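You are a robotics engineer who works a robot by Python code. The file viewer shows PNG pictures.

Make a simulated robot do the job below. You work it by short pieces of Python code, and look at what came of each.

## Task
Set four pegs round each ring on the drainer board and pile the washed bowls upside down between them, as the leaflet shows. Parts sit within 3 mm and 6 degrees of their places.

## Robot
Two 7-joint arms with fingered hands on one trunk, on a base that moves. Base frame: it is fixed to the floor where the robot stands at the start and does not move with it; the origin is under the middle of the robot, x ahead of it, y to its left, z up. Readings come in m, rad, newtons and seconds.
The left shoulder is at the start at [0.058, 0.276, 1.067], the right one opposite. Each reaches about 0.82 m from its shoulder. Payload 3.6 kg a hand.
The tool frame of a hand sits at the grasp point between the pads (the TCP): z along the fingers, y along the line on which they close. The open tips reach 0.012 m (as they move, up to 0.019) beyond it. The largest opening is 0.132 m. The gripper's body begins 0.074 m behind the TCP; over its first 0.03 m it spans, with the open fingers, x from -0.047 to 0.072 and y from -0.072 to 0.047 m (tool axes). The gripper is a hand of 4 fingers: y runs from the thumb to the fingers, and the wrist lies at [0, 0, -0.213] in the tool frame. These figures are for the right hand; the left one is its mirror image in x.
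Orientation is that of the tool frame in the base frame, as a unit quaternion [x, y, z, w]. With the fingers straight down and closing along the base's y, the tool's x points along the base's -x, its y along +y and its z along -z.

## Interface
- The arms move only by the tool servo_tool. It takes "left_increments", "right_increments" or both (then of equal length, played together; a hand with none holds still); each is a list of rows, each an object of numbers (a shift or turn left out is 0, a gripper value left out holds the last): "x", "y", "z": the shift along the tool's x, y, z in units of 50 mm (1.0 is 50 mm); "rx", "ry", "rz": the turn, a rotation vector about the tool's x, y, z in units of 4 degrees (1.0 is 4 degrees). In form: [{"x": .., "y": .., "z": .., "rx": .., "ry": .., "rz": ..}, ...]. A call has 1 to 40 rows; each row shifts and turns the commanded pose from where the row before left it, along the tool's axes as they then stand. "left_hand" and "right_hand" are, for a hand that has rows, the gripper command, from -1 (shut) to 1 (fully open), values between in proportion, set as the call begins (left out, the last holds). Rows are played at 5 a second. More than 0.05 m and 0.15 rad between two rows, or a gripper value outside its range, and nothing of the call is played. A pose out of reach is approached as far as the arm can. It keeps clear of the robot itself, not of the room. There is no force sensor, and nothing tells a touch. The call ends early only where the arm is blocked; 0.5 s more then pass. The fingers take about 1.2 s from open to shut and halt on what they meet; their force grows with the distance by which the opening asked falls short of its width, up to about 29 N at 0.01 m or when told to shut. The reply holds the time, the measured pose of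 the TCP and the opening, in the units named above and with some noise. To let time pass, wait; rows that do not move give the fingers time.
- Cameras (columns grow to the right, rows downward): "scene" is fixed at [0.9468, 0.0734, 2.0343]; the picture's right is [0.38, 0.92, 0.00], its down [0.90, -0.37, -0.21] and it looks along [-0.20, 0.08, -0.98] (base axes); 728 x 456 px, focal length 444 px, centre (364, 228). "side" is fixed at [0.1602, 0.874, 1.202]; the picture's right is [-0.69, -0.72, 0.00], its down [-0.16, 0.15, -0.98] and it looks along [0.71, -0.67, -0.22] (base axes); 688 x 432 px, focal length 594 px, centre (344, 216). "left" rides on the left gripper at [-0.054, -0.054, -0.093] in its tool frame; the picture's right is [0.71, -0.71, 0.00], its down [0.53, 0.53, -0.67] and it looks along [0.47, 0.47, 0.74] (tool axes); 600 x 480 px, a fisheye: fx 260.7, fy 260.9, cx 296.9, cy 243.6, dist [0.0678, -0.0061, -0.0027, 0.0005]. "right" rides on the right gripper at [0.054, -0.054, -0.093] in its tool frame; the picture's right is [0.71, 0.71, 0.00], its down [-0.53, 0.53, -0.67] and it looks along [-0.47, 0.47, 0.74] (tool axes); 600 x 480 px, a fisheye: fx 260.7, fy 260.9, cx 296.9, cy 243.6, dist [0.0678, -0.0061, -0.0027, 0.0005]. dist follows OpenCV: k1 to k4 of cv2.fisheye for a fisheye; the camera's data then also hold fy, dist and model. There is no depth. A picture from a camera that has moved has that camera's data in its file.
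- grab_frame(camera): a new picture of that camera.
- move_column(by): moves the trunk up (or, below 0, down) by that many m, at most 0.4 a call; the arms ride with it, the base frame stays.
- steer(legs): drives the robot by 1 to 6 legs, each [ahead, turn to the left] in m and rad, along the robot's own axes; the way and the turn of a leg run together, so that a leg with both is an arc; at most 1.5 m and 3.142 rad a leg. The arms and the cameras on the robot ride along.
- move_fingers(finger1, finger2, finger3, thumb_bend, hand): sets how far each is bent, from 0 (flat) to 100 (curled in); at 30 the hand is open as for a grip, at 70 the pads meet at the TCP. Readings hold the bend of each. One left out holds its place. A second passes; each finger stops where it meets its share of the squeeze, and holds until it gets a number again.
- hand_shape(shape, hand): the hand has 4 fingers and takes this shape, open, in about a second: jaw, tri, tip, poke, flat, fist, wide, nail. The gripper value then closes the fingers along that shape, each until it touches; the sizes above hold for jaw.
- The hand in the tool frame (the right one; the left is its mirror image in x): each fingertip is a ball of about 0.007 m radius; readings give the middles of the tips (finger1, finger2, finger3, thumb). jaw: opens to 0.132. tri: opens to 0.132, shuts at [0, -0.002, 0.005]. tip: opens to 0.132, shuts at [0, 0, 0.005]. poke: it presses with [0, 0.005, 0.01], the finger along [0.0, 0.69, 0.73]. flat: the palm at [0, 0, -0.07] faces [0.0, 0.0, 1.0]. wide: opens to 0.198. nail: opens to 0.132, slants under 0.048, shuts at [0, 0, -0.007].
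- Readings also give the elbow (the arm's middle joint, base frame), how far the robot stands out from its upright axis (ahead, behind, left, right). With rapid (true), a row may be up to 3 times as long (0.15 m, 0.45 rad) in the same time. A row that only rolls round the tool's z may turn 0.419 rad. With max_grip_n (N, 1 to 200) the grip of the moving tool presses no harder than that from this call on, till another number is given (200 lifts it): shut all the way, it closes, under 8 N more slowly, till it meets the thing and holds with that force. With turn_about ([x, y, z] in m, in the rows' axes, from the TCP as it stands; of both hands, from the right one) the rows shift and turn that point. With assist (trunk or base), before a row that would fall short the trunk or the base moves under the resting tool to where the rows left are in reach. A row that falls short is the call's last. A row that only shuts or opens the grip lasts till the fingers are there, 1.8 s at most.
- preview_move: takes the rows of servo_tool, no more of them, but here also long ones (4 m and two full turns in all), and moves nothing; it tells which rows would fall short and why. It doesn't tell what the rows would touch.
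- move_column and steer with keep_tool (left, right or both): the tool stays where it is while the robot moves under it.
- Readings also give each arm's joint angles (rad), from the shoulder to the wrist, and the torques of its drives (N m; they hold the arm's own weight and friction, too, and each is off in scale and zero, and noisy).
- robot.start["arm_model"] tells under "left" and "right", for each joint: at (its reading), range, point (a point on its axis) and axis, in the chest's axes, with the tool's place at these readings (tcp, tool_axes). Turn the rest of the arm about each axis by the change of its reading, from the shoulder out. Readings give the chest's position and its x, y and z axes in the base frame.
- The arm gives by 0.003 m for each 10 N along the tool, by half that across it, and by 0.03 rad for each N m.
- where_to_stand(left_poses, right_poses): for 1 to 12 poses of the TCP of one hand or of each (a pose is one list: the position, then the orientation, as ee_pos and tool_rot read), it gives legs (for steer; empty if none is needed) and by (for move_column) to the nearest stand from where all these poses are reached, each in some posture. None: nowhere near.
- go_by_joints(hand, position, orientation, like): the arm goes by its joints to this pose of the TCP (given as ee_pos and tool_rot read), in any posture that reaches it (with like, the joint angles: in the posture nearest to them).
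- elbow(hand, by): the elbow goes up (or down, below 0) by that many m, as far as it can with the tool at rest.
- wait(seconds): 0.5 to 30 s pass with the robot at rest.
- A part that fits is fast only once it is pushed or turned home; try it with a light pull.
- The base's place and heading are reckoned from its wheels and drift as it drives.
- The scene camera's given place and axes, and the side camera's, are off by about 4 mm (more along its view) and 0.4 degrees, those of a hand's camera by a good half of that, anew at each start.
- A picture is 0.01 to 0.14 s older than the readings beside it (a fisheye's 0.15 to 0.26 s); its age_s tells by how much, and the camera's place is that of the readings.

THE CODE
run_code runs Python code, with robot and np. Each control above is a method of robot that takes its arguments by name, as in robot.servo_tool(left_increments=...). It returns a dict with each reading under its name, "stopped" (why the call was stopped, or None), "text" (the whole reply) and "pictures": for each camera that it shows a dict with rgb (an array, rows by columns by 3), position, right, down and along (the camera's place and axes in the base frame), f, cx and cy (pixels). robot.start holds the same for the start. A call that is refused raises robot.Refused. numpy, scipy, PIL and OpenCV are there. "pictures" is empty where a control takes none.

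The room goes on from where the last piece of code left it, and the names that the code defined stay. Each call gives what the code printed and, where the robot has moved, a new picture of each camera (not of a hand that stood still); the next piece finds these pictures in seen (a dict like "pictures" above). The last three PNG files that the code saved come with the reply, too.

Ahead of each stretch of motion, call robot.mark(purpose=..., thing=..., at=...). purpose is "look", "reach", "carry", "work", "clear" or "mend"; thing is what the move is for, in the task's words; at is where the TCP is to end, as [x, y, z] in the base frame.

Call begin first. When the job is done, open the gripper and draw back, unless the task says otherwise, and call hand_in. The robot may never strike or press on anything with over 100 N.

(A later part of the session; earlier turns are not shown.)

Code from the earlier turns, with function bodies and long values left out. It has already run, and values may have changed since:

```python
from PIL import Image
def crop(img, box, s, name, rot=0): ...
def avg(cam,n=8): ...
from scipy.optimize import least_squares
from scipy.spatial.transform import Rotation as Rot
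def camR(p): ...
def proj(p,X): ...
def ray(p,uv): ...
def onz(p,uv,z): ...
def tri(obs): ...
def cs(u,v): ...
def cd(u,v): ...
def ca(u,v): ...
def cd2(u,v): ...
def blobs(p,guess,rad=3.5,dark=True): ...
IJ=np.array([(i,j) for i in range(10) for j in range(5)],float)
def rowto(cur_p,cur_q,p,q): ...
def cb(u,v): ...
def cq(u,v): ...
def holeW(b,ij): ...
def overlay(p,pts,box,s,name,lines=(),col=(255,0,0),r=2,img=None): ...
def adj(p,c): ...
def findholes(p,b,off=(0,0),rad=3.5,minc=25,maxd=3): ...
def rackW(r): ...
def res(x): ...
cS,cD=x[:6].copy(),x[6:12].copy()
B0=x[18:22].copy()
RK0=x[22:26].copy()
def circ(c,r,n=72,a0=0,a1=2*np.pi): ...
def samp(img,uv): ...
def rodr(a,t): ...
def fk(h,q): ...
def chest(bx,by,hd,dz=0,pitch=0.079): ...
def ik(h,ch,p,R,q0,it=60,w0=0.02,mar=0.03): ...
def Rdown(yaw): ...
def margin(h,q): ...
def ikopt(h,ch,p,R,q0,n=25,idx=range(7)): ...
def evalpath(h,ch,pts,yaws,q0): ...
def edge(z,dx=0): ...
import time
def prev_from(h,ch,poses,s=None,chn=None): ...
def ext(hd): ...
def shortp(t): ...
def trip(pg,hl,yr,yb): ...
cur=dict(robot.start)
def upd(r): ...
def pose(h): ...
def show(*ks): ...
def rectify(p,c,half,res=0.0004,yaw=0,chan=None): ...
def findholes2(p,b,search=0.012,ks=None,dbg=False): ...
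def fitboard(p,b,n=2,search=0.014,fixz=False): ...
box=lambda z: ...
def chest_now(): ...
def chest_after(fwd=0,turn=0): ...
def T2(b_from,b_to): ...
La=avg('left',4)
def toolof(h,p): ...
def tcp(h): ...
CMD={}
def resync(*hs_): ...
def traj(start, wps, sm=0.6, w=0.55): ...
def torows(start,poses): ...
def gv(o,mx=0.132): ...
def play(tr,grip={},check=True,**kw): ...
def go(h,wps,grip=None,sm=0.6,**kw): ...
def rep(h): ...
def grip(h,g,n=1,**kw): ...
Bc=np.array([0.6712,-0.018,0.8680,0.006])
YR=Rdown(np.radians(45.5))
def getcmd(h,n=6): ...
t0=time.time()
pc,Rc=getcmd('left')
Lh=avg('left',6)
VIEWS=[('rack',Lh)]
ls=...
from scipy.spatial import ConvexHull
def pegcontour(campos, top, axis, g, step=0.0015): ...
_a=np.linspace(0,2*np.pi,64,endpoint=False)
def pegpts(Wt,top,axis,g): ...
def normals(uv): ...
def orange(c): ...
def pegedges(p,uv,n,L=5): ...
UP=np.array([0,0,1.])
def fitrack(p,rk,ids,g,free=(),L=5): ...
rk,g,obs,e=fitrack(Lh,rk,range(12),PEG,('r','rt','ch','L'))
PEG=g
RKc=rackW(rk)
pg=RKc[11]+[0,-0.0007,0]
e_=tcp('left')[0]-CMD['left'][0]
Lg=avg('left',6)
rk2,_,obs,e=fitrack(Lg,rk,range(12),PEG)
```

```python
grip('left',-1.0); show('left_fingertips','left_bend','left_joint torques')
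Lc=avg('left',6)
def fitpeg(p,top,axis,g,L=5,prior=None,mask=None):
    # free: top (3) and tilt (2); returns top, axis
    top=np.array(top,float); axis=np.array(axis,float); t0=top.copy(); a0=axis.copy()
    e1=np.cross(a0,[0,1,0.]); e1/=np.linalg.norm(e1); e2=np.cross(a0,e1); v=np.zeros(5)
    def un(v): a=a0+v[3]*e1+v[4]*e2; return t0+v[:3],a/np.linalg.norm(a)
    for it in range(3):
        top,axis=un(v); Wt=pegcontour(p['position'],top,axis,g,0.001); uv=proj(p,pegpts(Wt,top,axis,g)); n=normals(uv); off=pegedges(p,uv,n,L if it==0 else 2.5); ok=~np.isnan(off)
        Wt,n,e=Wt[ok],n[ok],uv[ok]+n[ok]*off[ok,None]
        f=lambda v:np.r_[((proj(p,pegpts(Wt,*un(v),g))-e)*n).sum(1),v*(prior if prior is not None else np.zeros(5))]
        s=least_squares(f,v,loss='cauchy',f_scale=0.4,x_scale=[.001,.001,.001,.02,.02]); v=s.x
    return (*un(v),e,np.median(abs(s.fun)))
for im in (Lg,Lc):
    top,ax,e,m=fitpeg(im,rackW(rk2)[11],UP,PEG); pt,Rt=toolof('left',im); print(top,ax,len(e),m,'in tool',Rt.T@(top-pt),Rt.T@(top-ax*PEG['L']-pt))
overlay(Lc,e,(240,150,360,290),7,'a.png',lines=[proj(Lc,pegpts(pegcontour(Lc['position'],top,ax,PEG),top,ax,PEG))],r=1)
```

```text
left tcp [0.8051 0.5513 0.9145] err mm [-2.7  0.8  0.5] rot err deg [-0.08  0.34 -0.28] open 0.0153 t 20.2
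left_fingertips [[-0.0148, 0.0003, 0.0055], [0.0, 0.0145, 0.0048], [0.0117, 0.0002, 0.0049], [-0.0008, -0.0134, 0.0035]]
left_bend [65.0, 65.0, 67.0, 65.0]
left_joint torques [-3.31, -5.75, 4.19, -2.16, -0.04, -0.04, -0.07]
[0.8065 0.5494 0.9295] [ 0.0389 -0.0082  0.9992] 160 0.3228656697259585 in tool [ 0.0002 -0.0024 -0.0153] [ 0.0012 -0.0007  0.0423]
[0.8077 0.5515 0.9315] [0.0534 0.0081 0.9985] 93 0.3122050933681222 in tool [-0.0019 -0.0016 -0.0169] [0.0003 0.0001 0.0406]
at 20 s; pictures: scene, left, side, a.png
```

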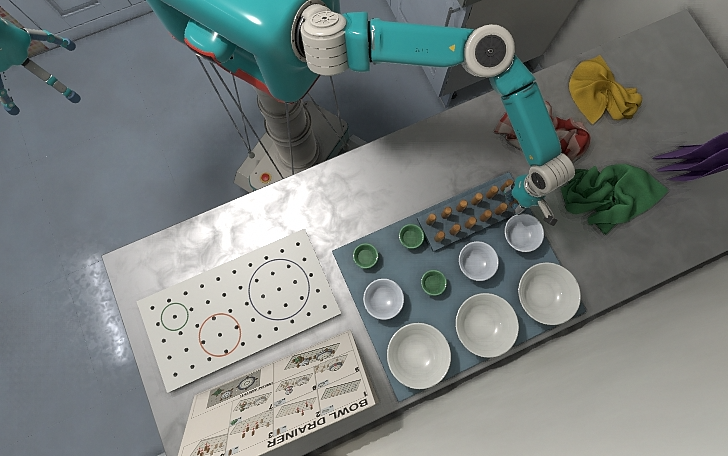

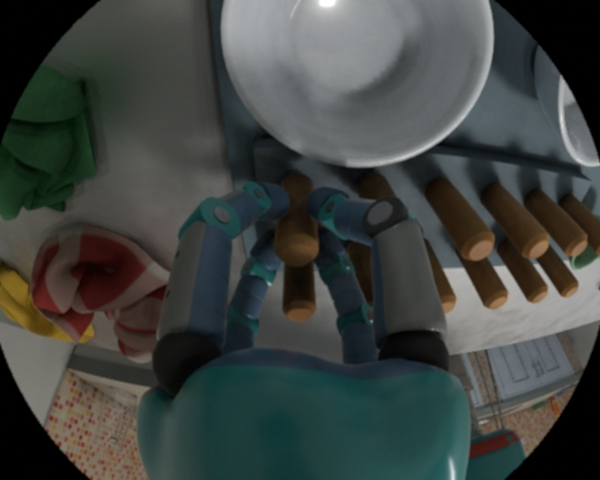

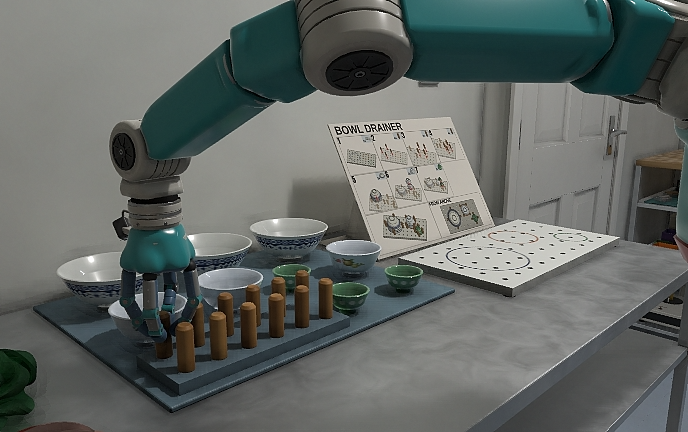

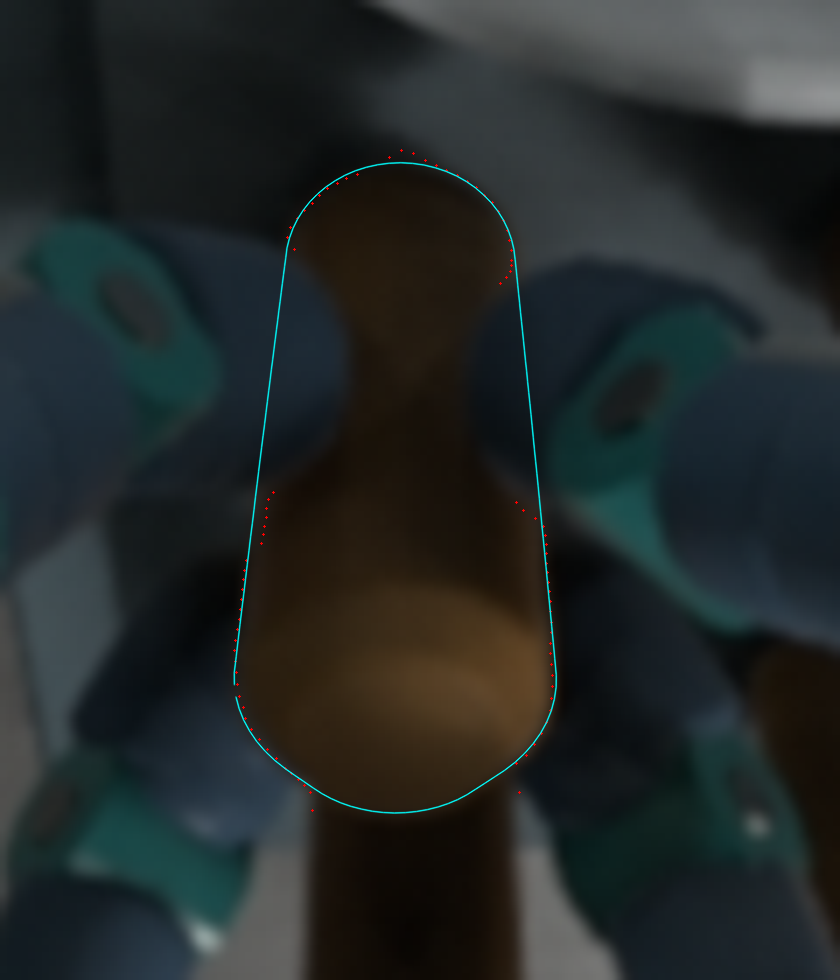

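```python
hl=holeW(Bc,(4,2))[0]
robot.mark(purpose='carry',thing='peg',at=[float(hl[0]),float(hl[1]),0.912])
p=CMD['left'][0]
go('left',[(p+[0,0,0.025],YR,0.05),(p+[0,0,0.09],YR,0.12)]); show('left_fingertips','left_joint angles')
Lu=avg('left',6); Du=adj(avg('side',4),cD)
pt,Rt=toolof('left',Lu)
top,ax,e,m=fitpeg(Lu,pt+Rt@[-0.0015,0,-0.0135],UP,PEG); print(top,ax,len(e),m,'in tool',Rt.T@(top-pt),Rt.T@(top-ax*PEG['L']-pt))
gm=lambda p,g=0.6:np.clip((p['rgb']/255.)**g*255,0,255).astype(np.uint8)
overlay(Lu,e,(240,110,360,290),6,'a.png',lines=[proj(Lu,pegpts(pegcontour(Lu['position'],top,ax,PEG),top,ax,PEG))],r=1,img=gm(Lu))
overlay(Du,[],(115,220,215,350),8,'b.png',img=gm(Du))
```

```text
left tcp [0.8063 0.5511 1.0021] err mm [-1.6  0.7 -1.9] rot err deg [-0.03  0.25 -0.24] open 0.0156 t 22.5
left_fingertips [[-0.0139, 0.0, 0.0056], [0.0, 0.0145, 0.0048], [0.0127, 0.0002, 0.004], [0.0001, -0.0117, 0.0042]]
left_joint angles [1.489, 2.442, -2.234, 1.222, -1.052, 1.178, -0.937]
[0.8093 0.5533 1.0215] [0.0656 0.0506 0.9966] 107 0.19499692200444285 in tool [-0.0037 -0.0006 -0.0194] [ 0.0009 -0.0001  0.038 ]
at 23 s; pictures: scene, left, side, a.png, b.png
```

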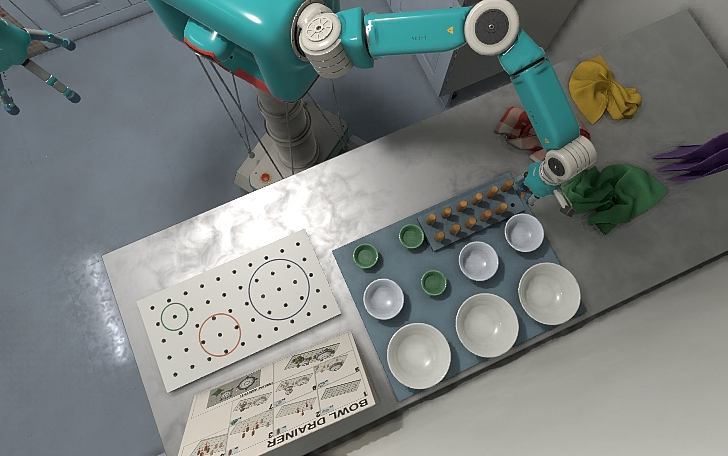

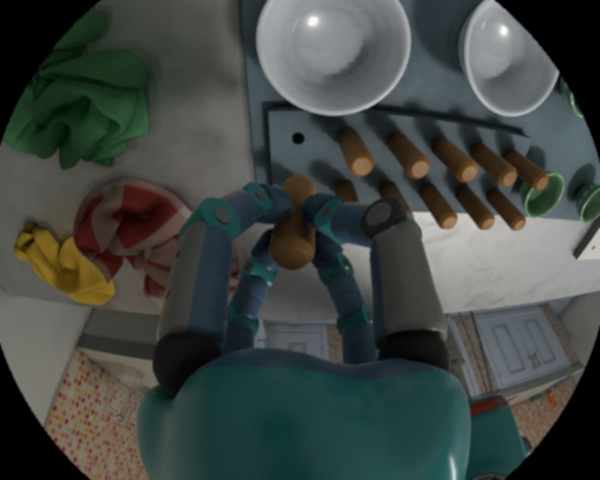

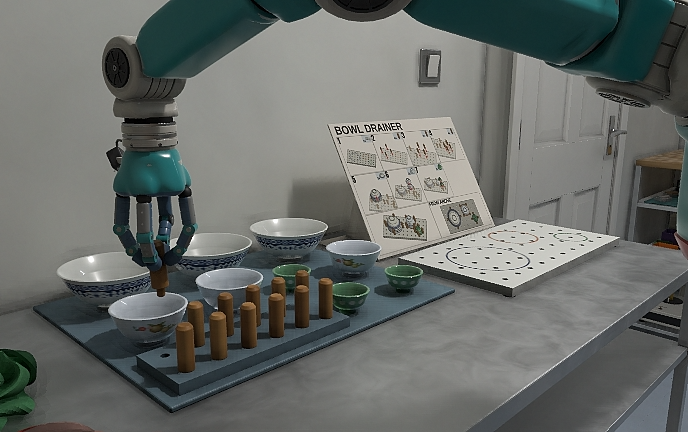

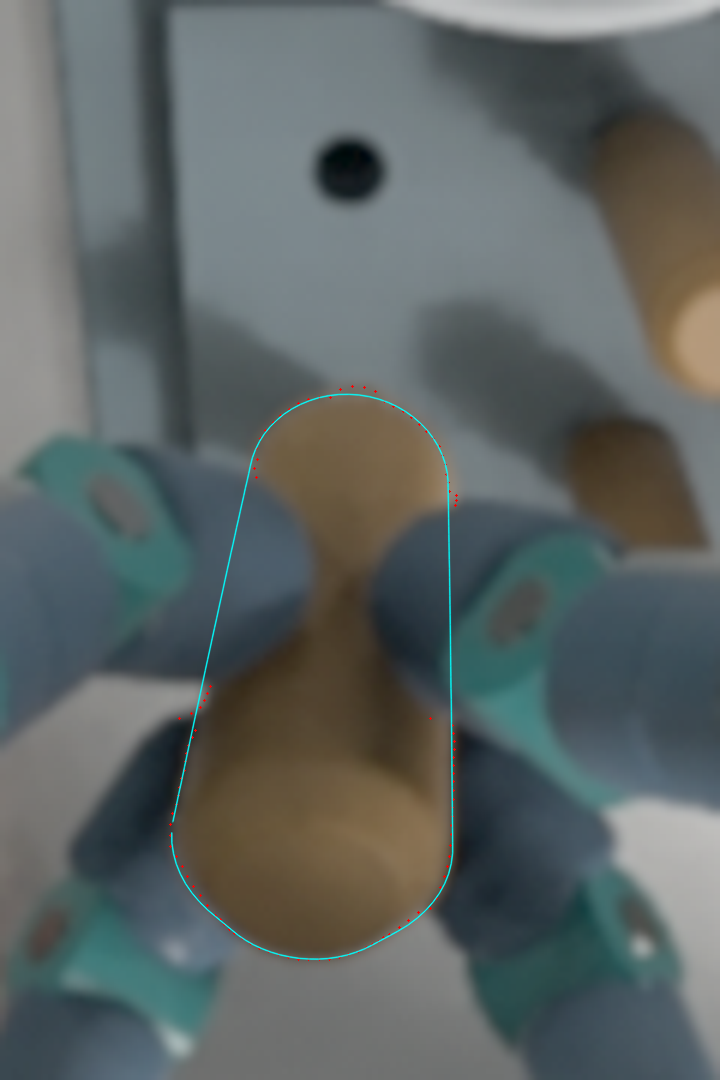

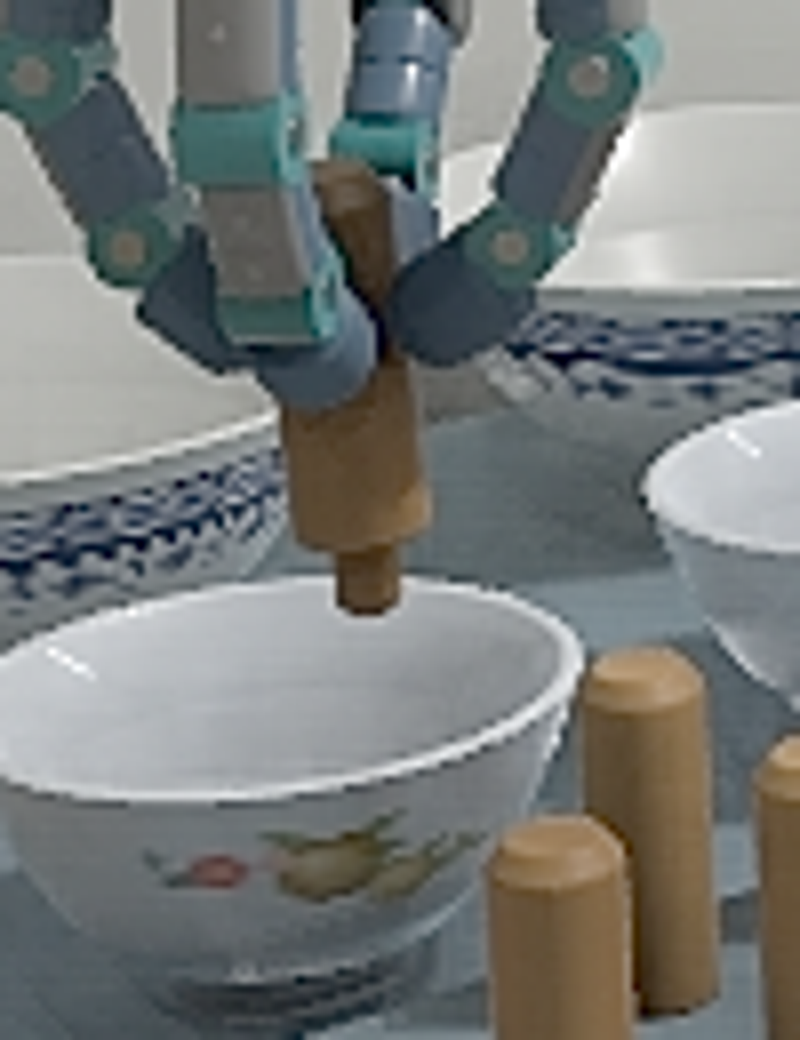

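```python
def camto(p,b_from,b_to):
    R=rodr([0,0,1],b_to[3]-b_from[3]); q=dict(p); q['position']=R@(p['position']-b_from[:3])+b_to[:3]
    for k in('right','down','along'): q[k]=R@p[k]
    return q
def fitpegN(ps,top,axis,g,L=5,prior=None,extra=None,shift=()):
    t0=np.array(top,float); a0=np.array(axis,float)
    e1=np.cross(a0,[0,1,0.]); e1/=np.linalg.norm(e1); e2=np.cross(a0,e1); v=np.zeros(5+2*len(shift))
    def un(v): a=a0+v[3]*e1+v[4]*e2; return t0+v[:3],a/np.linalg.norm(a)
    sh=lambda v,i: v[5+2*shift.index(i):7+2*shift.index(i)] if i in shift else 0
    for it in range(4):
        top,axis=un(v); obs=[]
        for i,p in enumerate(ps):
            Wt=pegcontour(p['position'],top,axis,g,0.001); uv=proj(p,pegpts(Wt,top,axis,g))+sh(v,i); n=normals(uv); off=pegedges(p,uv,n,L if it==0 else 2); ok=~np.isnan(off)
            obs.append((p,Wt[ok],n[ok],uv[ok]+n[ok]*off[ok,None]))
        def f(v):
            t,a=un(v)
            return np.concatenate([((proj(p,pegpts(Wt,t,a,g))+sh(v,i)-e)*n).sum(1) for i,(p,Wt,n,e) in enumerate(obs)]+([extra(t,a)] if extra else [])+[v[5:]*0.3])
        s=least_squares(f,v,loss='cauchy',f_scale=0.4,x_scale=[.001,.001,.001,.02,.02]+[1]*(len(v)-5)); v=s.x
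    return (*un(v),[o[3] for o in obs],np.median(abs(s.fun)),v[5:])
# side camera aligned on the rack
rkD,gD,obs,e=fitrack(Du,RK0,range(11),PEG,('r',),L=3); print(rkD,RK0,gD,e)
rkL,_,obs,e=fitrack(Lu,rk2,range(11),PEG); print(rkL,e)
Do=camto(Du,rkD,rkL)
for sh_ in ((),(1,)):
    top,ax,es,m,s_=fitpegN([Lu,Do],pt+Rt@[-0.003,0,-0.018],[0.05,0.05,0.997],PEG,L=3,shift=sh_); print(top,ax,[len(e) for e in es],m,s_,'in tool',Rt.T@(top-pt),Rt.T@(top-ax*PEG['L']-pt))
b_=top-ax*PEG['L']
def circ3(c,ax,r,n=40):
    e1=np.cross(ax,[0.01,1,0.02]); e1/=np.linalg.norm(e1); e2=np.cross(ax,e1); a=np.linspace(0,2*np.pi,n); return c+r*(np.outer(np.cos(a),e1)+np.outer(np.sin(a),e2))
overlay(Do,es[1],(135,230,190,305),13,'b.png',lines=[proj(Do,pegpts(pegcontour(Do['position'],top,ax,PEG),top,ax,PEG))+s_,proj(Do,circ3(b_-ax*0.011,ax,0.0045))+s_],r=1,img=gm(Du))
findholes2(La,Bc,dbg=True);
print('rack hole',onz(Lu,blobs(Lu,[(298.2,138.5)],7),rkL[2]-PEG['L']),rackW(rkL)[11])
```

```text
[0.7581 0.3379 0.9278 0.0291] [0.7569 0.3385 0.9278 0.0344] {'r': np.float64(0.009599409803805014), 'rt': np.float64(0.006800747980083548), 'ch': np.float64(0.00377629405952168), 'L': np.float64(0.05757536890884414)} 0.2529524233014413
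[0.7563 0.3246 0.9267 0.0091] 0.15928141176961413
[0.8083 0.5534 1.0207] [0.0544 0.0512 0.9972] [109, 62] 0.24576574125087491 [] in tool [-0.003   0.0002 -0.0186] [0.0011 0.0001 0.0388]
[0.809  0.5533 1.0213] [0.0604 0.0502 0.9969] [107, 91] 0.23549835088798882 [0.7677 3.8777] in tool [-0.0034 -0.0003 -0.0191] [ 0.0009 -0.      0.0383]
hole radii [4.7 4.7 4.6 4.6 4.8 4.7 4.8 4.7 4.7 4.7 4.7 4.8 4.7 4.8 4.7 4.6 4.7 4.7 4.8 4.7 4.7 4.8]
rack hole [[0.8038 0.5498 0.8691]] [0.8042 0.5501 0.9267]
at 23 s; pictures: b.png
```

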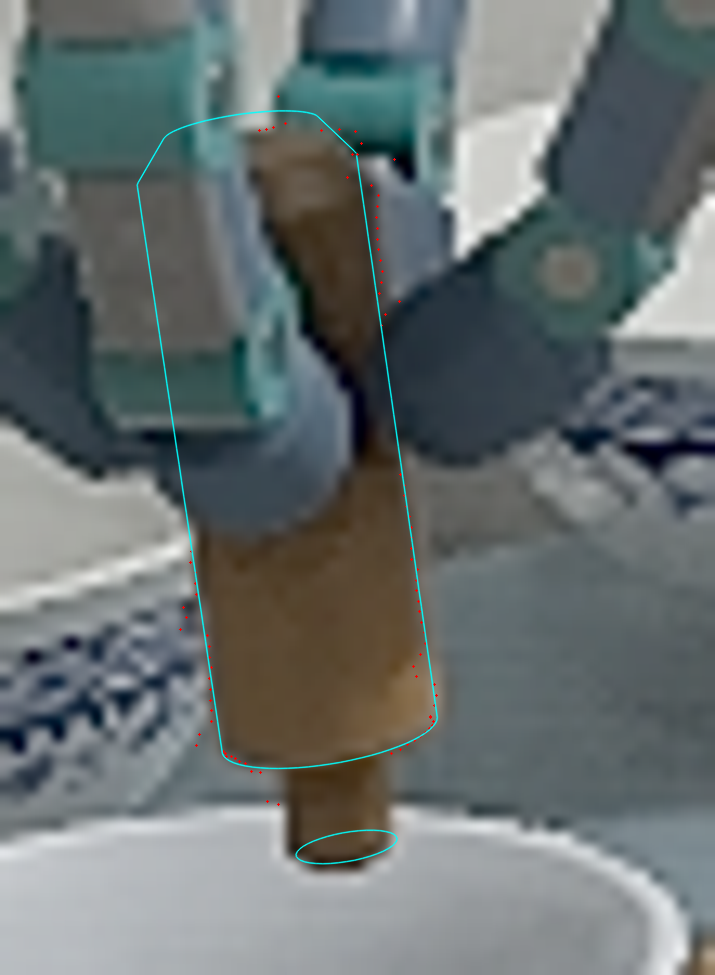

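```python
GAM=1.0
def pegedges(p,uv,n,L=5):
    W=10 if p.get('model')=='fisheye' else 6
    s=np.arange(-L-3,L+3.01,0.25); pr=samp(p['rgb'],(uv[:,None]+n[:,None]*s[None,:,None]).reshape(-1,2)).reshape(len(uv),len(s),3)
    o=orange(pr); off=np.full(len(uv),np.nan); pl=255*(pr/255.)**GAM
    for i in range(len(uv)):
        m=o[i]>0.09
        idx=[k for k in range(W,len(s)-W-1) if m[k] and not m[k+1]]
        if not idx: continue
        k=min(idx,key=lambda k:abs(s[k])); a,b=k-W,k+W
        for _ in range(3):
            ci,co=pr[i,a],pr[i,b]
            if orange(ci)<0.13 or orange(co)>0.06 or np.linalg.norm(ci-co)<14: k=None;break
            ci,co=pl[i,a],pl[i,b]
            f=(pl[i,a:b+1]-co)@(ci-co)/((ci-co)@(ci-co)); j=np.where((f[:-1]>=.5)&(f[1:]<.5))[0]
            if len(j)==0 or f.max()>1.25 or f.min()<-.25: k=None;break
            j=j[np.argmin(abs(j-W))]; e=s[a+j]+0.25*(f[j]-.5)/(f[j]-f[j+1]); k=int(np.clip(a+j,W,len(s)-W-1)); a,b=k-W,k+W
        if k is not None: off[i]=e
    return off
for GAM in (1.0,1.5,2.2):
    for nm,im,r0 in (('h',Lh,rk),('g',Lg,rk),('u',Lu,rk),('side',Du,RK0)):
        r_,g_,obs,e=fitrack(im,r0,range(11),PEG,('r','rt','L'),L=3); print(GAM,nm,r_,{k:round(v*1000,2) for k,v in g_.items()},round(e,3),sum(len(o[3]) for o in obs))
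overlay(Lu,[],(270,160,330,280),9,'a.png',img=gm(Lu))
```

```text
1.0 h [0.7561 0.3243 0.9279 0.0078] {'r': np.float64(9.56), 'rt': np.float64(6.87), 'ch': np.float64(3.78), 'L': np.float64(57.26)} 0.145 1013
1.0 g [0.756  0.3243 0.9276 0.0074] {'r': np.float64(9.58), 'rt': np.float64(6.77), 'ch': np.float64(3.78), 'L': np.float64(56.75)} 0.129 780
1.0 u [0.7563 0.3245 0.9266 0.0093] {'r': np.float64(9.58), 'rt': np.float64(6.8), 'ch': np.float64(3.78), 'L': np.float64(57.51)} 0.151 1127
1.0 side [0.7563 0.3393 0.9283 0.0325] {'r': np.float64(9.71), 'rt': np.float64(6.67), 'ch': np.float64(3.78), 'L': np.float64(56.35)} 0.157 1100
1.5 h [0.756  0.3243 0.9279 0.0079] {'r': np.float64(9.73), 'rt': np.float64(6.95), 'ch': np.float64(3.78), 'L': np.float64(57.48)} 0.131 998
1.5 g [0.7559 0.3243 0.9277 0.0074] {'r': np.float64(9.74), 'rt': np.float64(6.77), 'ch': np.float64(3.78), 'L': np.float64(57.01)} 0.13 765
1.5 u [0.7563 0.3247 0.9265 0.0089] {'r': np.float64(9.75), 'rt': np.float64(7.07), 'ch': np.float64(3.78), 'L': np.float64(57.64)} 0.136 1101
1.5 side [0.7562 0.3394 0.9283 0.0327] {'r': np.float64(9.8), 'rt': np.float64(6.62), 'ch': np.float64(3.78), 'L': np.float64(56.37)} 0.149 1118
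2.2 h [0.756  0.3243 0.9278 0.0082] {'r': np.float64(9.92), 'rt': np.float64(7.06), 'ch': np.float64(3.78), 'L': np.float64(57.71)} 0.124 929
2.2 g [0.756  0.3243 0.9276 0.0079] {'r': np.float64(9.91), 'rt': np.float64(6.89), 'ch': np.float64(3.78), 'L': np.float64(57.18)} 0.138 724
2.2 u [0.7563 0.3248 0.9264 0.0082] {'r': np.float64(9.92), 'rt': np.float64(7.27), 'ch': np.float64(3.78), 'L': np.float64(57.89)} 0.152 1026
2.2 side [0.7562 0.3394 0.9282 0.0328] {'r': np.float64(9.89), 'rt': np.float64(6.61), 'ch': np.float64(3.78), 'L': np.float64(56.35)} 0.147 1106
at 23 s; pictures: a.png
```

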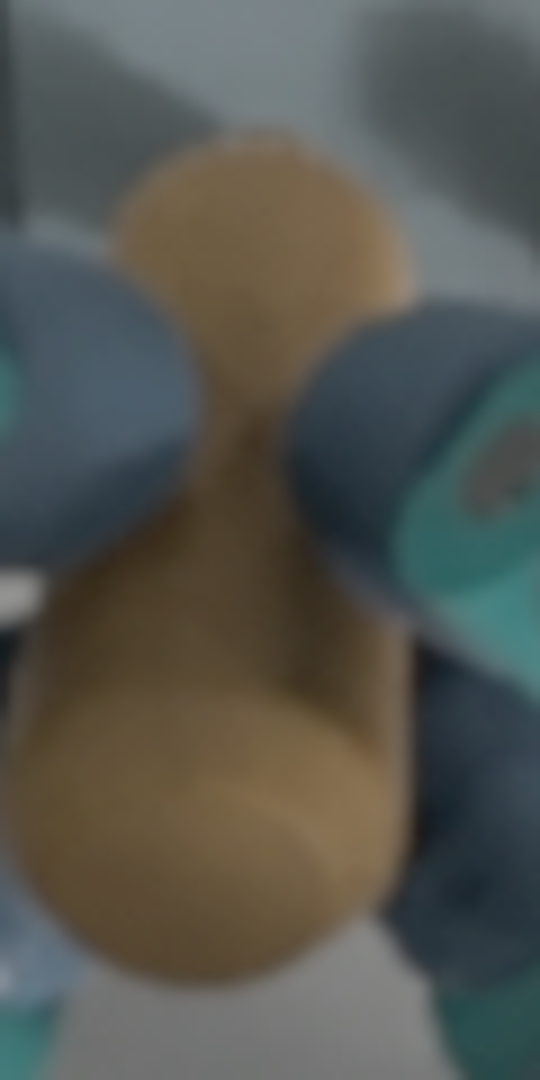

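```python
GAM=2.2; PEG=dict(r=0.00992,rt=0.0070,ch=0.0038,L=0.0575,pr=0.0044,pl=0.011)
def rings(g,pin):
    rs=[(g['rt'],0),(g['r'],g['ch']),(g['r'],g['L'])]+([(g['pr'],g['L']+g['pl'])] if pin else [])
    return np.concatenate([np.c_[np.cos(_a)*r,np.sin(_a)*r,np.full(64,-d)] for r,d in rs])
def frame(axis):
    e1=np.cross(axis,[0,1,0.]); e1/=np.linalg.norm(e1); return np.array([e1,np.cross(axis,e1),axis])
def pegcontour(campos,top,axis,g,step=0.0015):
    loc=rings(g,g.get('pin')); W=top+loc@frame(axis); v=top-axis*g['L']/2-campos; v/=np.linalg.norm(v)
    u1=np.cross(v,[0.3,0.5,0.1]);u1/=np.linalg.norm(u1);u2=np.cross(v,u1); d=W-campos; q=np.c_[d@u1,d@u2]/(d@v)[:,None]
    hv=ConvexHull(q).vertices; Wt=[]
    for i,j in zip(hv,np.roll(hv,-1)):
        if (i>=192)!=(j>=192):
            w=np.zeros(len(loc)); w[i]=1; Wt.append(w); continue
        n=max(1,int(np.linalg.norm(W[i]-W[j])/step))
        for s in np.arange(n)/n:
            w=np.zeros(len(loc)); w[i]+=1-s; w[j]+=s; Wt.append(w)
    return np.array(Wt)
def pegpts(Wt,top,axis,g): return top+(Wt@rings(g,g.get('pin')))@frame(axis)
PEGH=dict(PEG,pin=True)
rkD,_,obs,e=fitrack(Du,RK0,range(11),PEG,L=3); rkL,_,obs,e=fitrack(Lu,rk2,range(11),PEG); Do=camto(Du,rkD,rkL)
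def intool(im,top,ax):
    pt,Rt=toolof('left',im); return 'top %s bottom %s axis %s'%((Rt.T@(top-pt)*1e3).round(1),(Rt.T@(top-ax*PEG['L']-pt)*1e3).round(1),np.degrees(Rt.T@ax)[:2].round(1))
for nm,im,g_ in (('open',Lg,PEG),('closed',Lc,PEG),('lifted',Lu,PEGH)):
    pt,Rt=toolof('left',im); top,ax,es,m,s_=fitpegN([im],pt+Rt@[-0.001,0,-0.014],UP,g_,L=5); print(nm,intool(im,top,ax),len(es[0]),round(m,3))
print('rack model',intool(Lg,rackW(fitrack(Lg,rk2,range(12),PEG)[0])[11],UP))
for sh_ in ((1,),()):
    top2,ax2,es,m,s_=fitpegN([Lu,Do],top,ax,PEGH,L=2.5,shift=sh_); print(intool(Lu,top2,ax2),[len(e) for e in es],m,s_)
a=overlay(Do,es[1],(135,230,190,305),12,None,lines=[proj(Do,pegpts(pegcontour(Do['position'],top2,ax2,PEGH),top2,ax2,PEGH))],r=1,img=gm(Du))
b=overlay(Lu,es[0],(260,165,335,277.5),8,None,lines=[proj(Lu,pegpts(pegcontour(Lu['position'],top2,ax2,PEGH),top2,ax2,PEGH))],r=1,img=gm(Lu))
Image.fromarray(np.hstack([a[:890],b[:890]])).save('a.png')
```

```text
open top [  1.8  -0.6 -12.7] bottom [ 2.8  0.6 44.8] axis [-1.  -1.2] 151 0.172
closed top [  1.4   1.8 -12.7] bottom [ 2.1  1.5 44.8] axis [-0.7  0.3] 86 0.267
lifted top [ -0.3   3.2 -15.2] bottom [ 2.7  1.3 42.2] axis [-3.  2.] 105 0.152
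rack model top [  1.8  -0.5 -13.3] bottom [ 1.5 -0.7 44.2] axis [0.3 0.2]
top [ -0.1   3.5 -14.9] bottom [ 2.7  1.3 42.5] axis [-2.8  2.1] [106, 85] 0.22470206245245938 [-1.1375  0.7739]
top [  0.4   4.  -14.3] bottom [ 2.8  1.6 43.1] axis [-2.4  2.5] [110, 90] 0.42579205789115326 []
at 23 s; pictures: a.png
```

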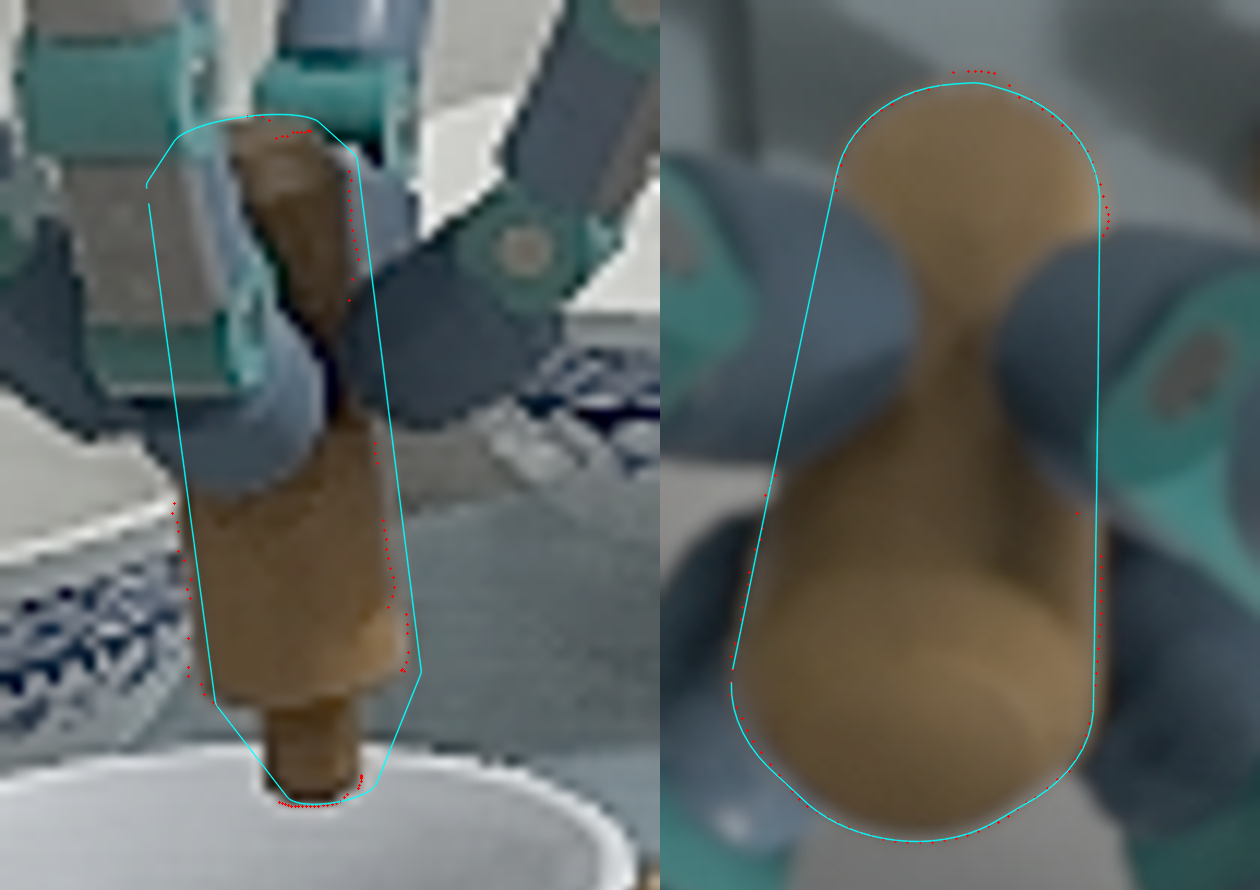

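```python
pt,Rt=toolof('left',Lu); PT=dict(top=Rt.T@(top-pt),ax=Rt.T@ax)
go('left',[([0.82,0.30,1.01],Rdown(np.radians(45.5)),0.22),([0.80,0.08,1.01],Rdown(np.radians(40)),0.22),([0.775,-0.13,0.985],Rdown(np.radians(25)),0.2)])
show('left_joint angles','left_fingertips')
LA=avg('left',6); VB=[LA]
print(fitboard(LA,Bc))
def pegin(im,PT,L=5):
    pt,Rt=toolof('left',im); top,ax,es,m,s_=fitpegN([im],pt+Rt@PT['top'],Rt@PT['ax'],PEGH,L=L); print('peg',intool(im,top,ax),len(es[0]),round(m,3)); return dict(top=Rt.T@(top-pt),ax=Rt.T@ax),es[0]
PT2,_=pegin(LA,PT)
```

```text
left tcp [ 0.7751 -0.1335  0.9869] err mm [ 0.1 -3.5  1.9] rot err deg [-0.27  0.18  0.06] open 0.0149 t 27.8
left_joint angles [1.407, 1.148, -1.499, 1.346, -1.398, 1.34, 0.311]
left_fingertips [[-0.0139, 0.0, 0.0056], [0.0, 0.0145, 0.0048], [0.0127, 0.0002, 0.004], [0.0001, -0.0117, 0.0042]]
(array([ 0.6676, -0.0205,  0.8669,  0.0059]), 27, np.float64(0.14414149307740481))
peg top [  0.7   3.9 -13.8] bottom [ 2.6  2.1 43.6] axis [-1.8  1.8] 94 0.14
at 28 s; pictures: scene, left, side
```

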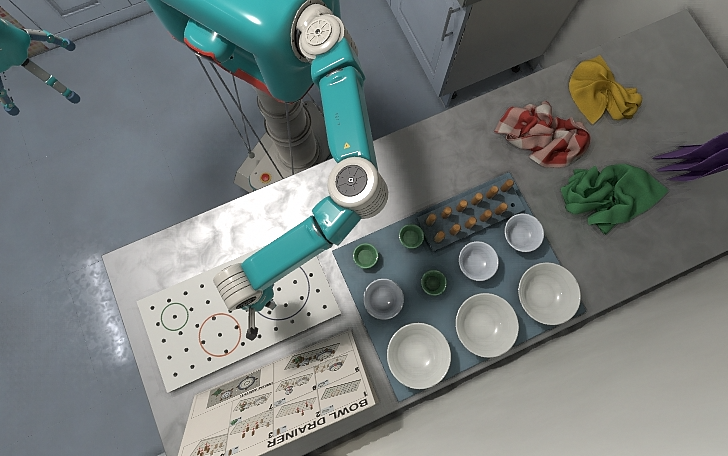

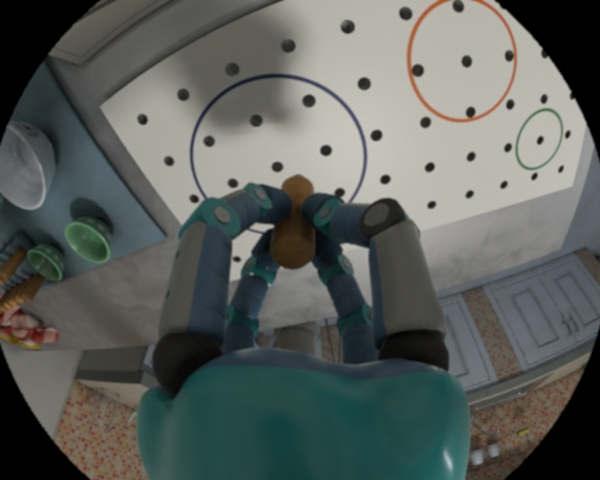

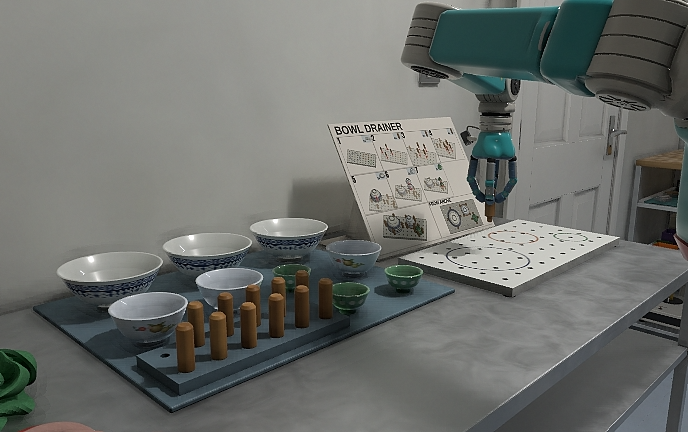

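```python
def rmin(a,b):
    a=a/np.linalg.norm(a); b=b/np.linalg.norm(b); v=np.cross(a,b); s=np.linalg.norm(v)
    return np.eye(3) if s<1e-9 else rodr(v/s,np.arctan2(s,a@b))
def pegpose(PT,hole,h,yaw):
    # tool pose with the peg upright and its pin tip h above the hole
    R=Rdown(np.radians(yaw))@rmin(PT['ax'],np.array([0,0,-1.])); tip=PT['top']-PT['ax']*(PEG['L']+PEG['pl'])
    return np.array(hole)+[0,0,h]-R@tip,R
PT=PT2; Bc=fitboard(LA,Bc)[0]; hl=holeW(Bc,(4,2))[0]
p,R=pegpose(PT,hl,0.009,-44.5)
go('left',[(p+[0,0,0.02],R,0.12),(p,R,0.06)])
LB=avg('left',6); VB.append(LB); print(fitboard(LB,Bc)); PT2,es=pegin(LB,PT)
overlay(LB,proj(LB,holeW(fitboard(LB,Bc)[0],IJ)),(200,80,400,280),5,'a.png',r=1)
show('left_joint angles','left_joint torques')
```

```text
left tcp [ 0.7549 -0.2029  0.9319] err mm [-2.3  0.3  1.4] rot err deg [ 0.13 -0.06  0.19] open 0.0142 t 31.5
(array([ 0.6693, -0.0177,  0.8663,  0.0097]), 13, np.float64(0.3233546020472957))
peg top [  0.7   3.1 -14.3] bottom [ 2.3  2.3 43.1] axis [-1.6  0.8] 97 0.148
left_joint angles [1.356, 0.869, -1.478, 1.091, -1.504, 1.309, -0.873]
left_joint torques [15.25, 5.27, 5.09, -1.16, -0.05, 0.02, -0.02]
at 31 s; pictures: scene, left, side, a.png
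```

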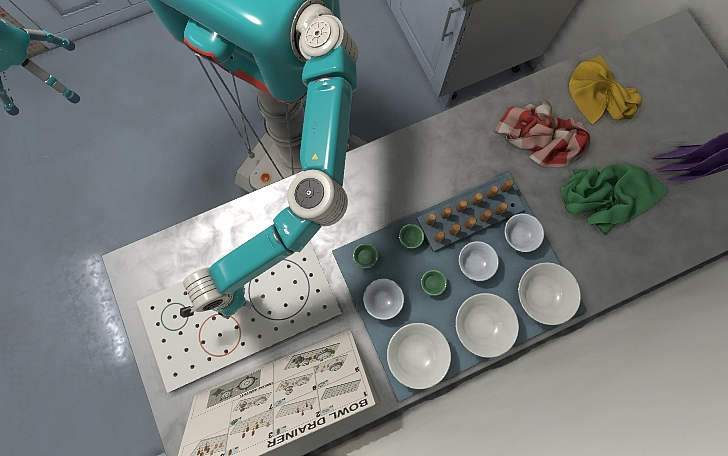

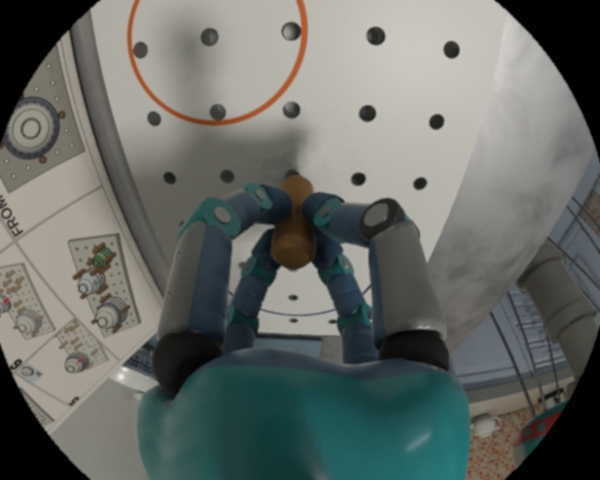

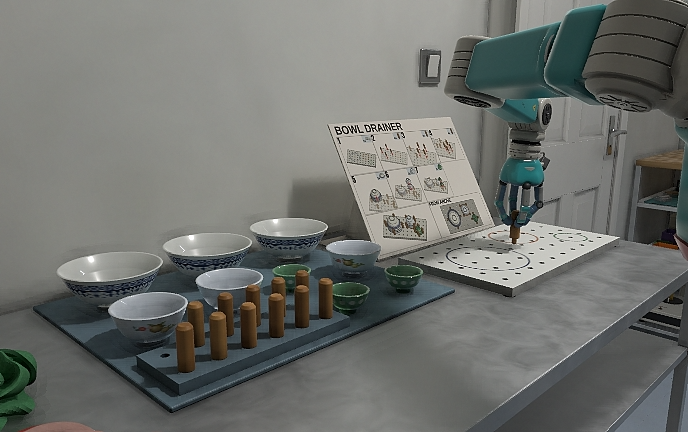

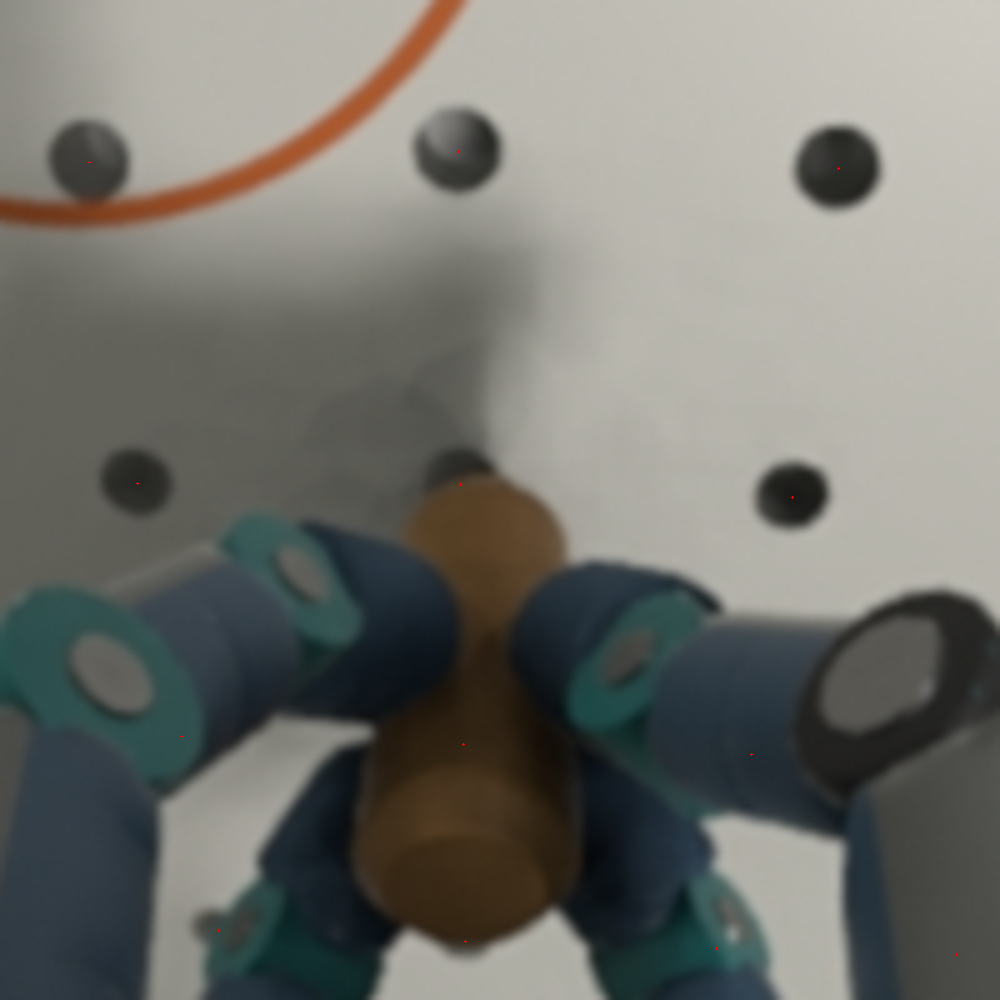

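```python
def holeedges(p,b,ks=None,srch=0.002,R0=0.005):
    H=holeW(b,IJ); a=np.linspace(0,2*np.pi,20,endpoint=False); dirs=np.c_[np.cos(a),np.sin(a),0*a]; out=[]
    for k in (range(50) if ks is None else ks):
        c=H[k]; d=c-p['position']
        if d@p['along']/np.linalg.norm(d)<0.45: continue
        c=c.copy(); good=None
        for it in range(3):
            uv=proj(p,c+dirs*R0); c0=proj(p,c)[0]
            if not(8<c0[0]<p['rgb'].shape[1]-8 and 8<c0[1]<p['rgb'].shape[0]-8): break
            n=normals(uv); rad=np.linalg.norm(uv-c0,axis=1); 
            if rad.min()<2.2: break
            s=np.linspace(-1,1,41)[None,:]*np.minimum(rad*0.9,4.5 if it==0 else 3.5)[:,None]
            pr=samp(p['rgb'],(uv[:,None]+n[:,None]*s[...,None]).reshape(-1,2)).reshape(20,41,3); gl=(pr.mean(2)/255)**GAM
            E=[]
            for i in range(20):
                ci,co=gl[i,:4].mean(),gl[i,-3:].mean(); col=pr[i,-1]
                if co<2.0*ci or co<0.04 or abs(col[0]-col[2])>0.2*col.mean() or abs(pr[i,0,0]-pr[i,0,2])>14: continue
                f=(gl[i]-ci)/(co-ci); j=np.where((f[:-1]<.5)&(f[1:]>=.5))[0]
                if len(j)!=1: continue
                j=j[0]; E.append(uv[i]+n[i]*(s[i,j]+(s[i,1]-s[i,0])*(.5-f[j])/(f[j+1]-f[j])))
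            if len(E)<13: good=None; break
            W=onz(p,np.array(E),c[2])[:,:2]; sol=least_squares(lambda v:(np.linalg.norm(W-v[:2],axis=1)-v[2])*1e3,[c[0],c[1],R0],loss='cauchy',f_scale=0.15,x_scale=1e-3)
            c[:2]=sol.x[:2]; good=(sol.x[2],np.median(abs(sol.fun)))
        if good and 0.0042<good[0]<0.0056 and good[1]<0.16 and np.linalg.norm(c-H[k])<0.005: out.append((k,proj(p,c)[0],good[0]))
    return np.array([o[0] for o in out],int),np.array([o[1] for o in out]),np.array([o[2] for o in out])
def tiltcam(p,c): return adj(p,c)
HV=[]
for im in (La,LA,LB):
    b=fitboard(im,Bc)[0]; k,u,r_=holeedges(im,b)
    if len(k)<8: k,u=findholes2(im,b,0.004); r_=np.zeros(1)
    HV.append((im,k,u)); print(len(k),r_.mean().round(5))
def calib(HV,b,c0=np.zeros(6)):
    def f(v): return np.concatenate([(proj(adj(im,v[:6]),holeW(v[6:],IJ[k]))-u).ravel()/0.15 for im,k,u in HV]+[v[:6]/[.002,.002,.003,.004,.004,.004]])
    s=least_squares(f,np.r_[c0,b],loss='soft_l1',x_scale=1e-3); cov=np.linalg.inv(s.jac.T@s.jac)
    return s.x[:6],s.x[6:],np.sqrt(np.mean(s.fun**2))*0.15,np.sqrt(np.diag(cov))
cL,b_,rms,sd=calib(HV,Bc); print(cL,b_,rms,sd*1e3)
for im,k,u in HV:
    s=least_squares(lambda v:(proj(adj(im,v),holeW(b_,IJ[k]))-u).ravel(),cL,loss='soft_l1',f_scale=.2,x_scale=1e-3); print(s.x*1e3,np.sqrt(np.mean(s.fun**2)))
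```

```text
22 0.0051
36 0.00527
16 0.00529
[ 0.0009 -0.0021 -0.0031  0.001   0.0082 -0.0061] [ 0.672  -0.0203  0.8676 -0.0032] 0.18534916633405377 [0.2055 2.5918 2.7834 0.4612 1.0177 0.8882 0.0934 0.1865 3.83   1.2569]
[ 0.5668 -0.2743 -0.5595 -5.1127  8.429  -6.6317] 0.05544575316666868
[ 0.5885 -2.4132 -2.9069  1.7418  6.8464 -6.2997] 0.07544360152653896
[ 0.5039 -1.8546 -3.4686  0.6928  7.7176 -9.6017] 0.09011523652374122
at 31 s; pictures: none, as the robot has not moved
```

```python
def pnp(im,b,c0=None,first=True):
    c=np.zeros(6) if c0 is None else np.array(c0)
    if first:
        k,u=findholes2(adj(im,c),b,0.012); c=least_squares(lambda v:np.r_[(proj(adj(im,v),holeW(b,IJ[k]))-u).ravel(),(v-c)*[50,50,50,100,100,100]],c,loss='cauchy',f_scale=.5,x_scale=1e-3).x
    for _ in range(2):
        k,u,r_=holeedges(adj(im,c),b); cc=c.copy()
        s=least_squares(lambda v:np.r_[(proj(adj(im,v),holeW(b,IJ[k]))-u).ravel(),(v-cc)*[10,10,10,20,20,20]],c,loss='cauchy',f_scale=.2,x_scale=1e-3); c=s.x
    return adj(im,c),len(k),np.sqrt(np.mean(s.fun[:-6]**2))
def sidecam(n=4):
    D=adj(avg('side',n),cD); return camto(D,B0,Bc)
Bc=b_.copy(); Bc[3]=0.006; Bc[:3]=[0.6695,-0.019,0.8672]
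imB,n,e=pnp(LB,Bc); print(n,e)
def pinerr(imB,PT,hole):
    pt,Rt=toolof('left',imB); ax=Rt@PT['ax']; tip=pt+Rt@(PT['top']-PT['ax']*(PEG['L']+PEG['pl']))
    print('pin-hole mm',((tip-hole)*1e3).round(2),'lean deg',np.degrees(ax[:2]).round(2)); return tip,ax
hl=holeW(Bc,(4,2))[0]; tip,ax=pinerr(imB,PT2,hl)
Ds=sidecam(6); k,u=findholes(Ds,Bc,rad=3.0); 
v=least_squares(lambda v:np.r_[(proj(adj(Ds,v),holeW(Bc,IJ[k]))-u).ravel(),v*100],np.zeros(6),loss='cauchy',f_scale=.3,x_scale=1e-3).x; print(len(k),v); Ds=adj(Ds,v)
top=tip+ax*(PEG['L']+PEG['pl'])
t2,a2,es,m,s_=fitpegN([imB,Ds],top,ax,PEGH,L=2.5,shift=(1,)); print('side shift px',s_,len(es[1]),np.degrees(a2[:2]))
overlay(Ds,np.r_[es[1],proj(Ds,holeW(Bc,IJ))],(490,205,545,260),16,'a.png',lines=[proj(Ds,circ3(top-ax*PEG['L'],ax,0.01)),proj(Ds,circ3(tip,ax,0.0045)),proj(Ds,circ3(top-ax*0.03,ax,0.01))],r=1)
```

```text
16 0.09122985498403582
pin-hole mm [-4.09 -2.5  11.64] lean deg [-0.85 -0.75]
36 [-0.0004  0.0006  0.0003 -0.0002 -0.0003  0.0011]
side shift px [ 0.1797 -0.0362] 63 [-0.8805 -0.8993]
at 31 s; pictures: a.png
```

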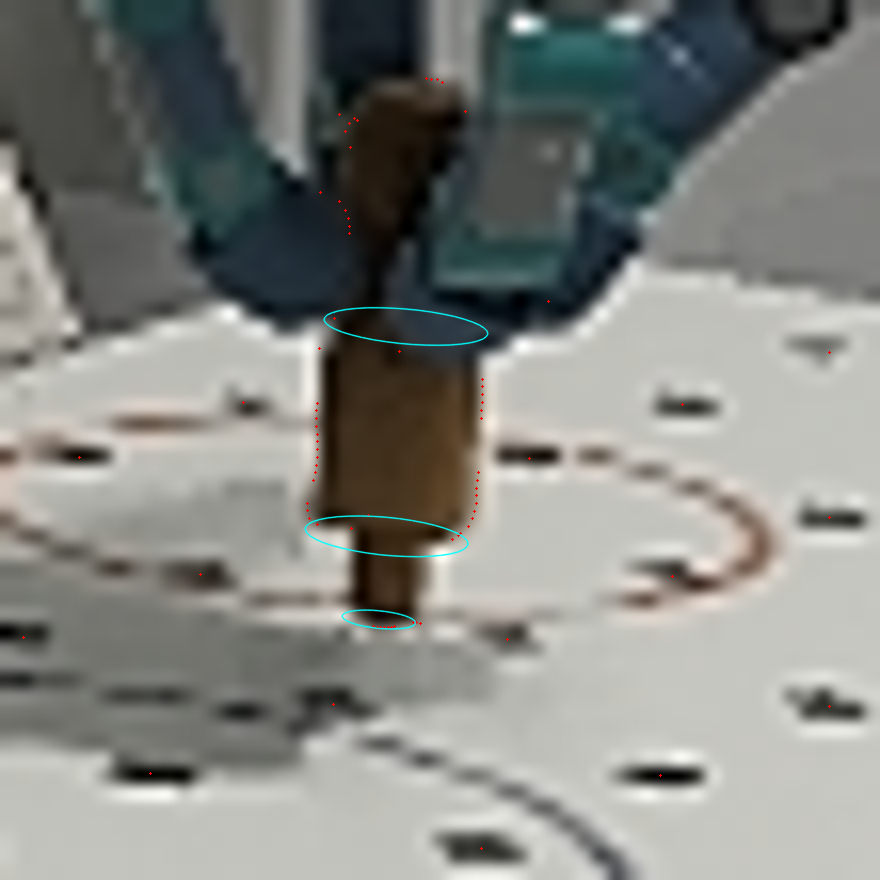

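```python
def corrected(imB,PT,hole,h,gain_rot=1.0):
    pt,Rt=toolof('left',imB); ax=Rt@PT['ax']; tl=PT['top']-PT['ax']*(PEG['L']+PEG['pl'])
    dR=Rot.from_rotvec(Rot.from_matrix(rmin(ax,UP)).as_rotvec()*gain_rot).as_matrix()
    pn=np.array(hole)+[0,0,h]-dR@Rt@tl
    return CMD['left'][0]+(pn-pt),dR@CMD['left'][1]
p,R=corrected(imB,PT2,hl+[0,0.0005,0],0.003,0.8)
go('left',[(p,R,0.03)],sm=0.4)
LC=avg('left',6); imC,n,e=pnp(LC,Bc); PT3,es=pegin(LC,PT2); tip,ax=pinerr(imC,PT3,hl); print(n,e)
def sideview(Bc,tip,ax,name=None,n=4):
    Ds=sidecam(n); k,u=findholes(Ds,Bc,rad=3.0)
    v=least_squares(lambda v:np.r_[(proj(adj(Ds,v),holeW(Bc,IJ[k]))-u).ravel(),v*100],np.zeros(6),loss='cauchy',f_scale=.3,x_scale=1e-3).x; Ds=adj(Ds,v)
    c=proj(Ds,tip)[0].round()
    return overlay(Ds,proj(Ds,holeW(Bc,IJ)),(c[0]-20,c[1]-42,c[0]+20,c[1]+8),12,name,lines=[proj(Ds,circ3(tip+ax*PEG['pl'],ax,0.01)),proj(Ds,circ3(tip,ax,0.0045))],r=1)
def both(im,tip,ax,hl,name='a.png'):
    a=sideview(Bc,tip,ax); b=overlay(im,[],(260,155,340,275),5,None,lines=[proj(im,circ(hl,0.005)),proj(im,circ3(tip,ax,0.0045))],img=gm(im,0.8))
    Image.fromarray(np.hstack([a,b])).save(name)
both(imC,tip,ax,hl)
```

```text
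left tcp [ 0.7616 -0.1985  0.9225] err mm [-0.2  1.2  0.5] rot err deg [ 0.08 -0.41  0.12] open 0.0146 t 32.8
peg top [  0.9   3.2 -14.1] bottom [ 2.4  2.4 43.3] axis [-1.5  0.8] 102 0.202
pin-hole mm [2.03 0.05 2.12] lean deg [-0.67 -0.06]
15 0.06747620678292411
at 33 s; pictures: scene, left, side, a.png
```

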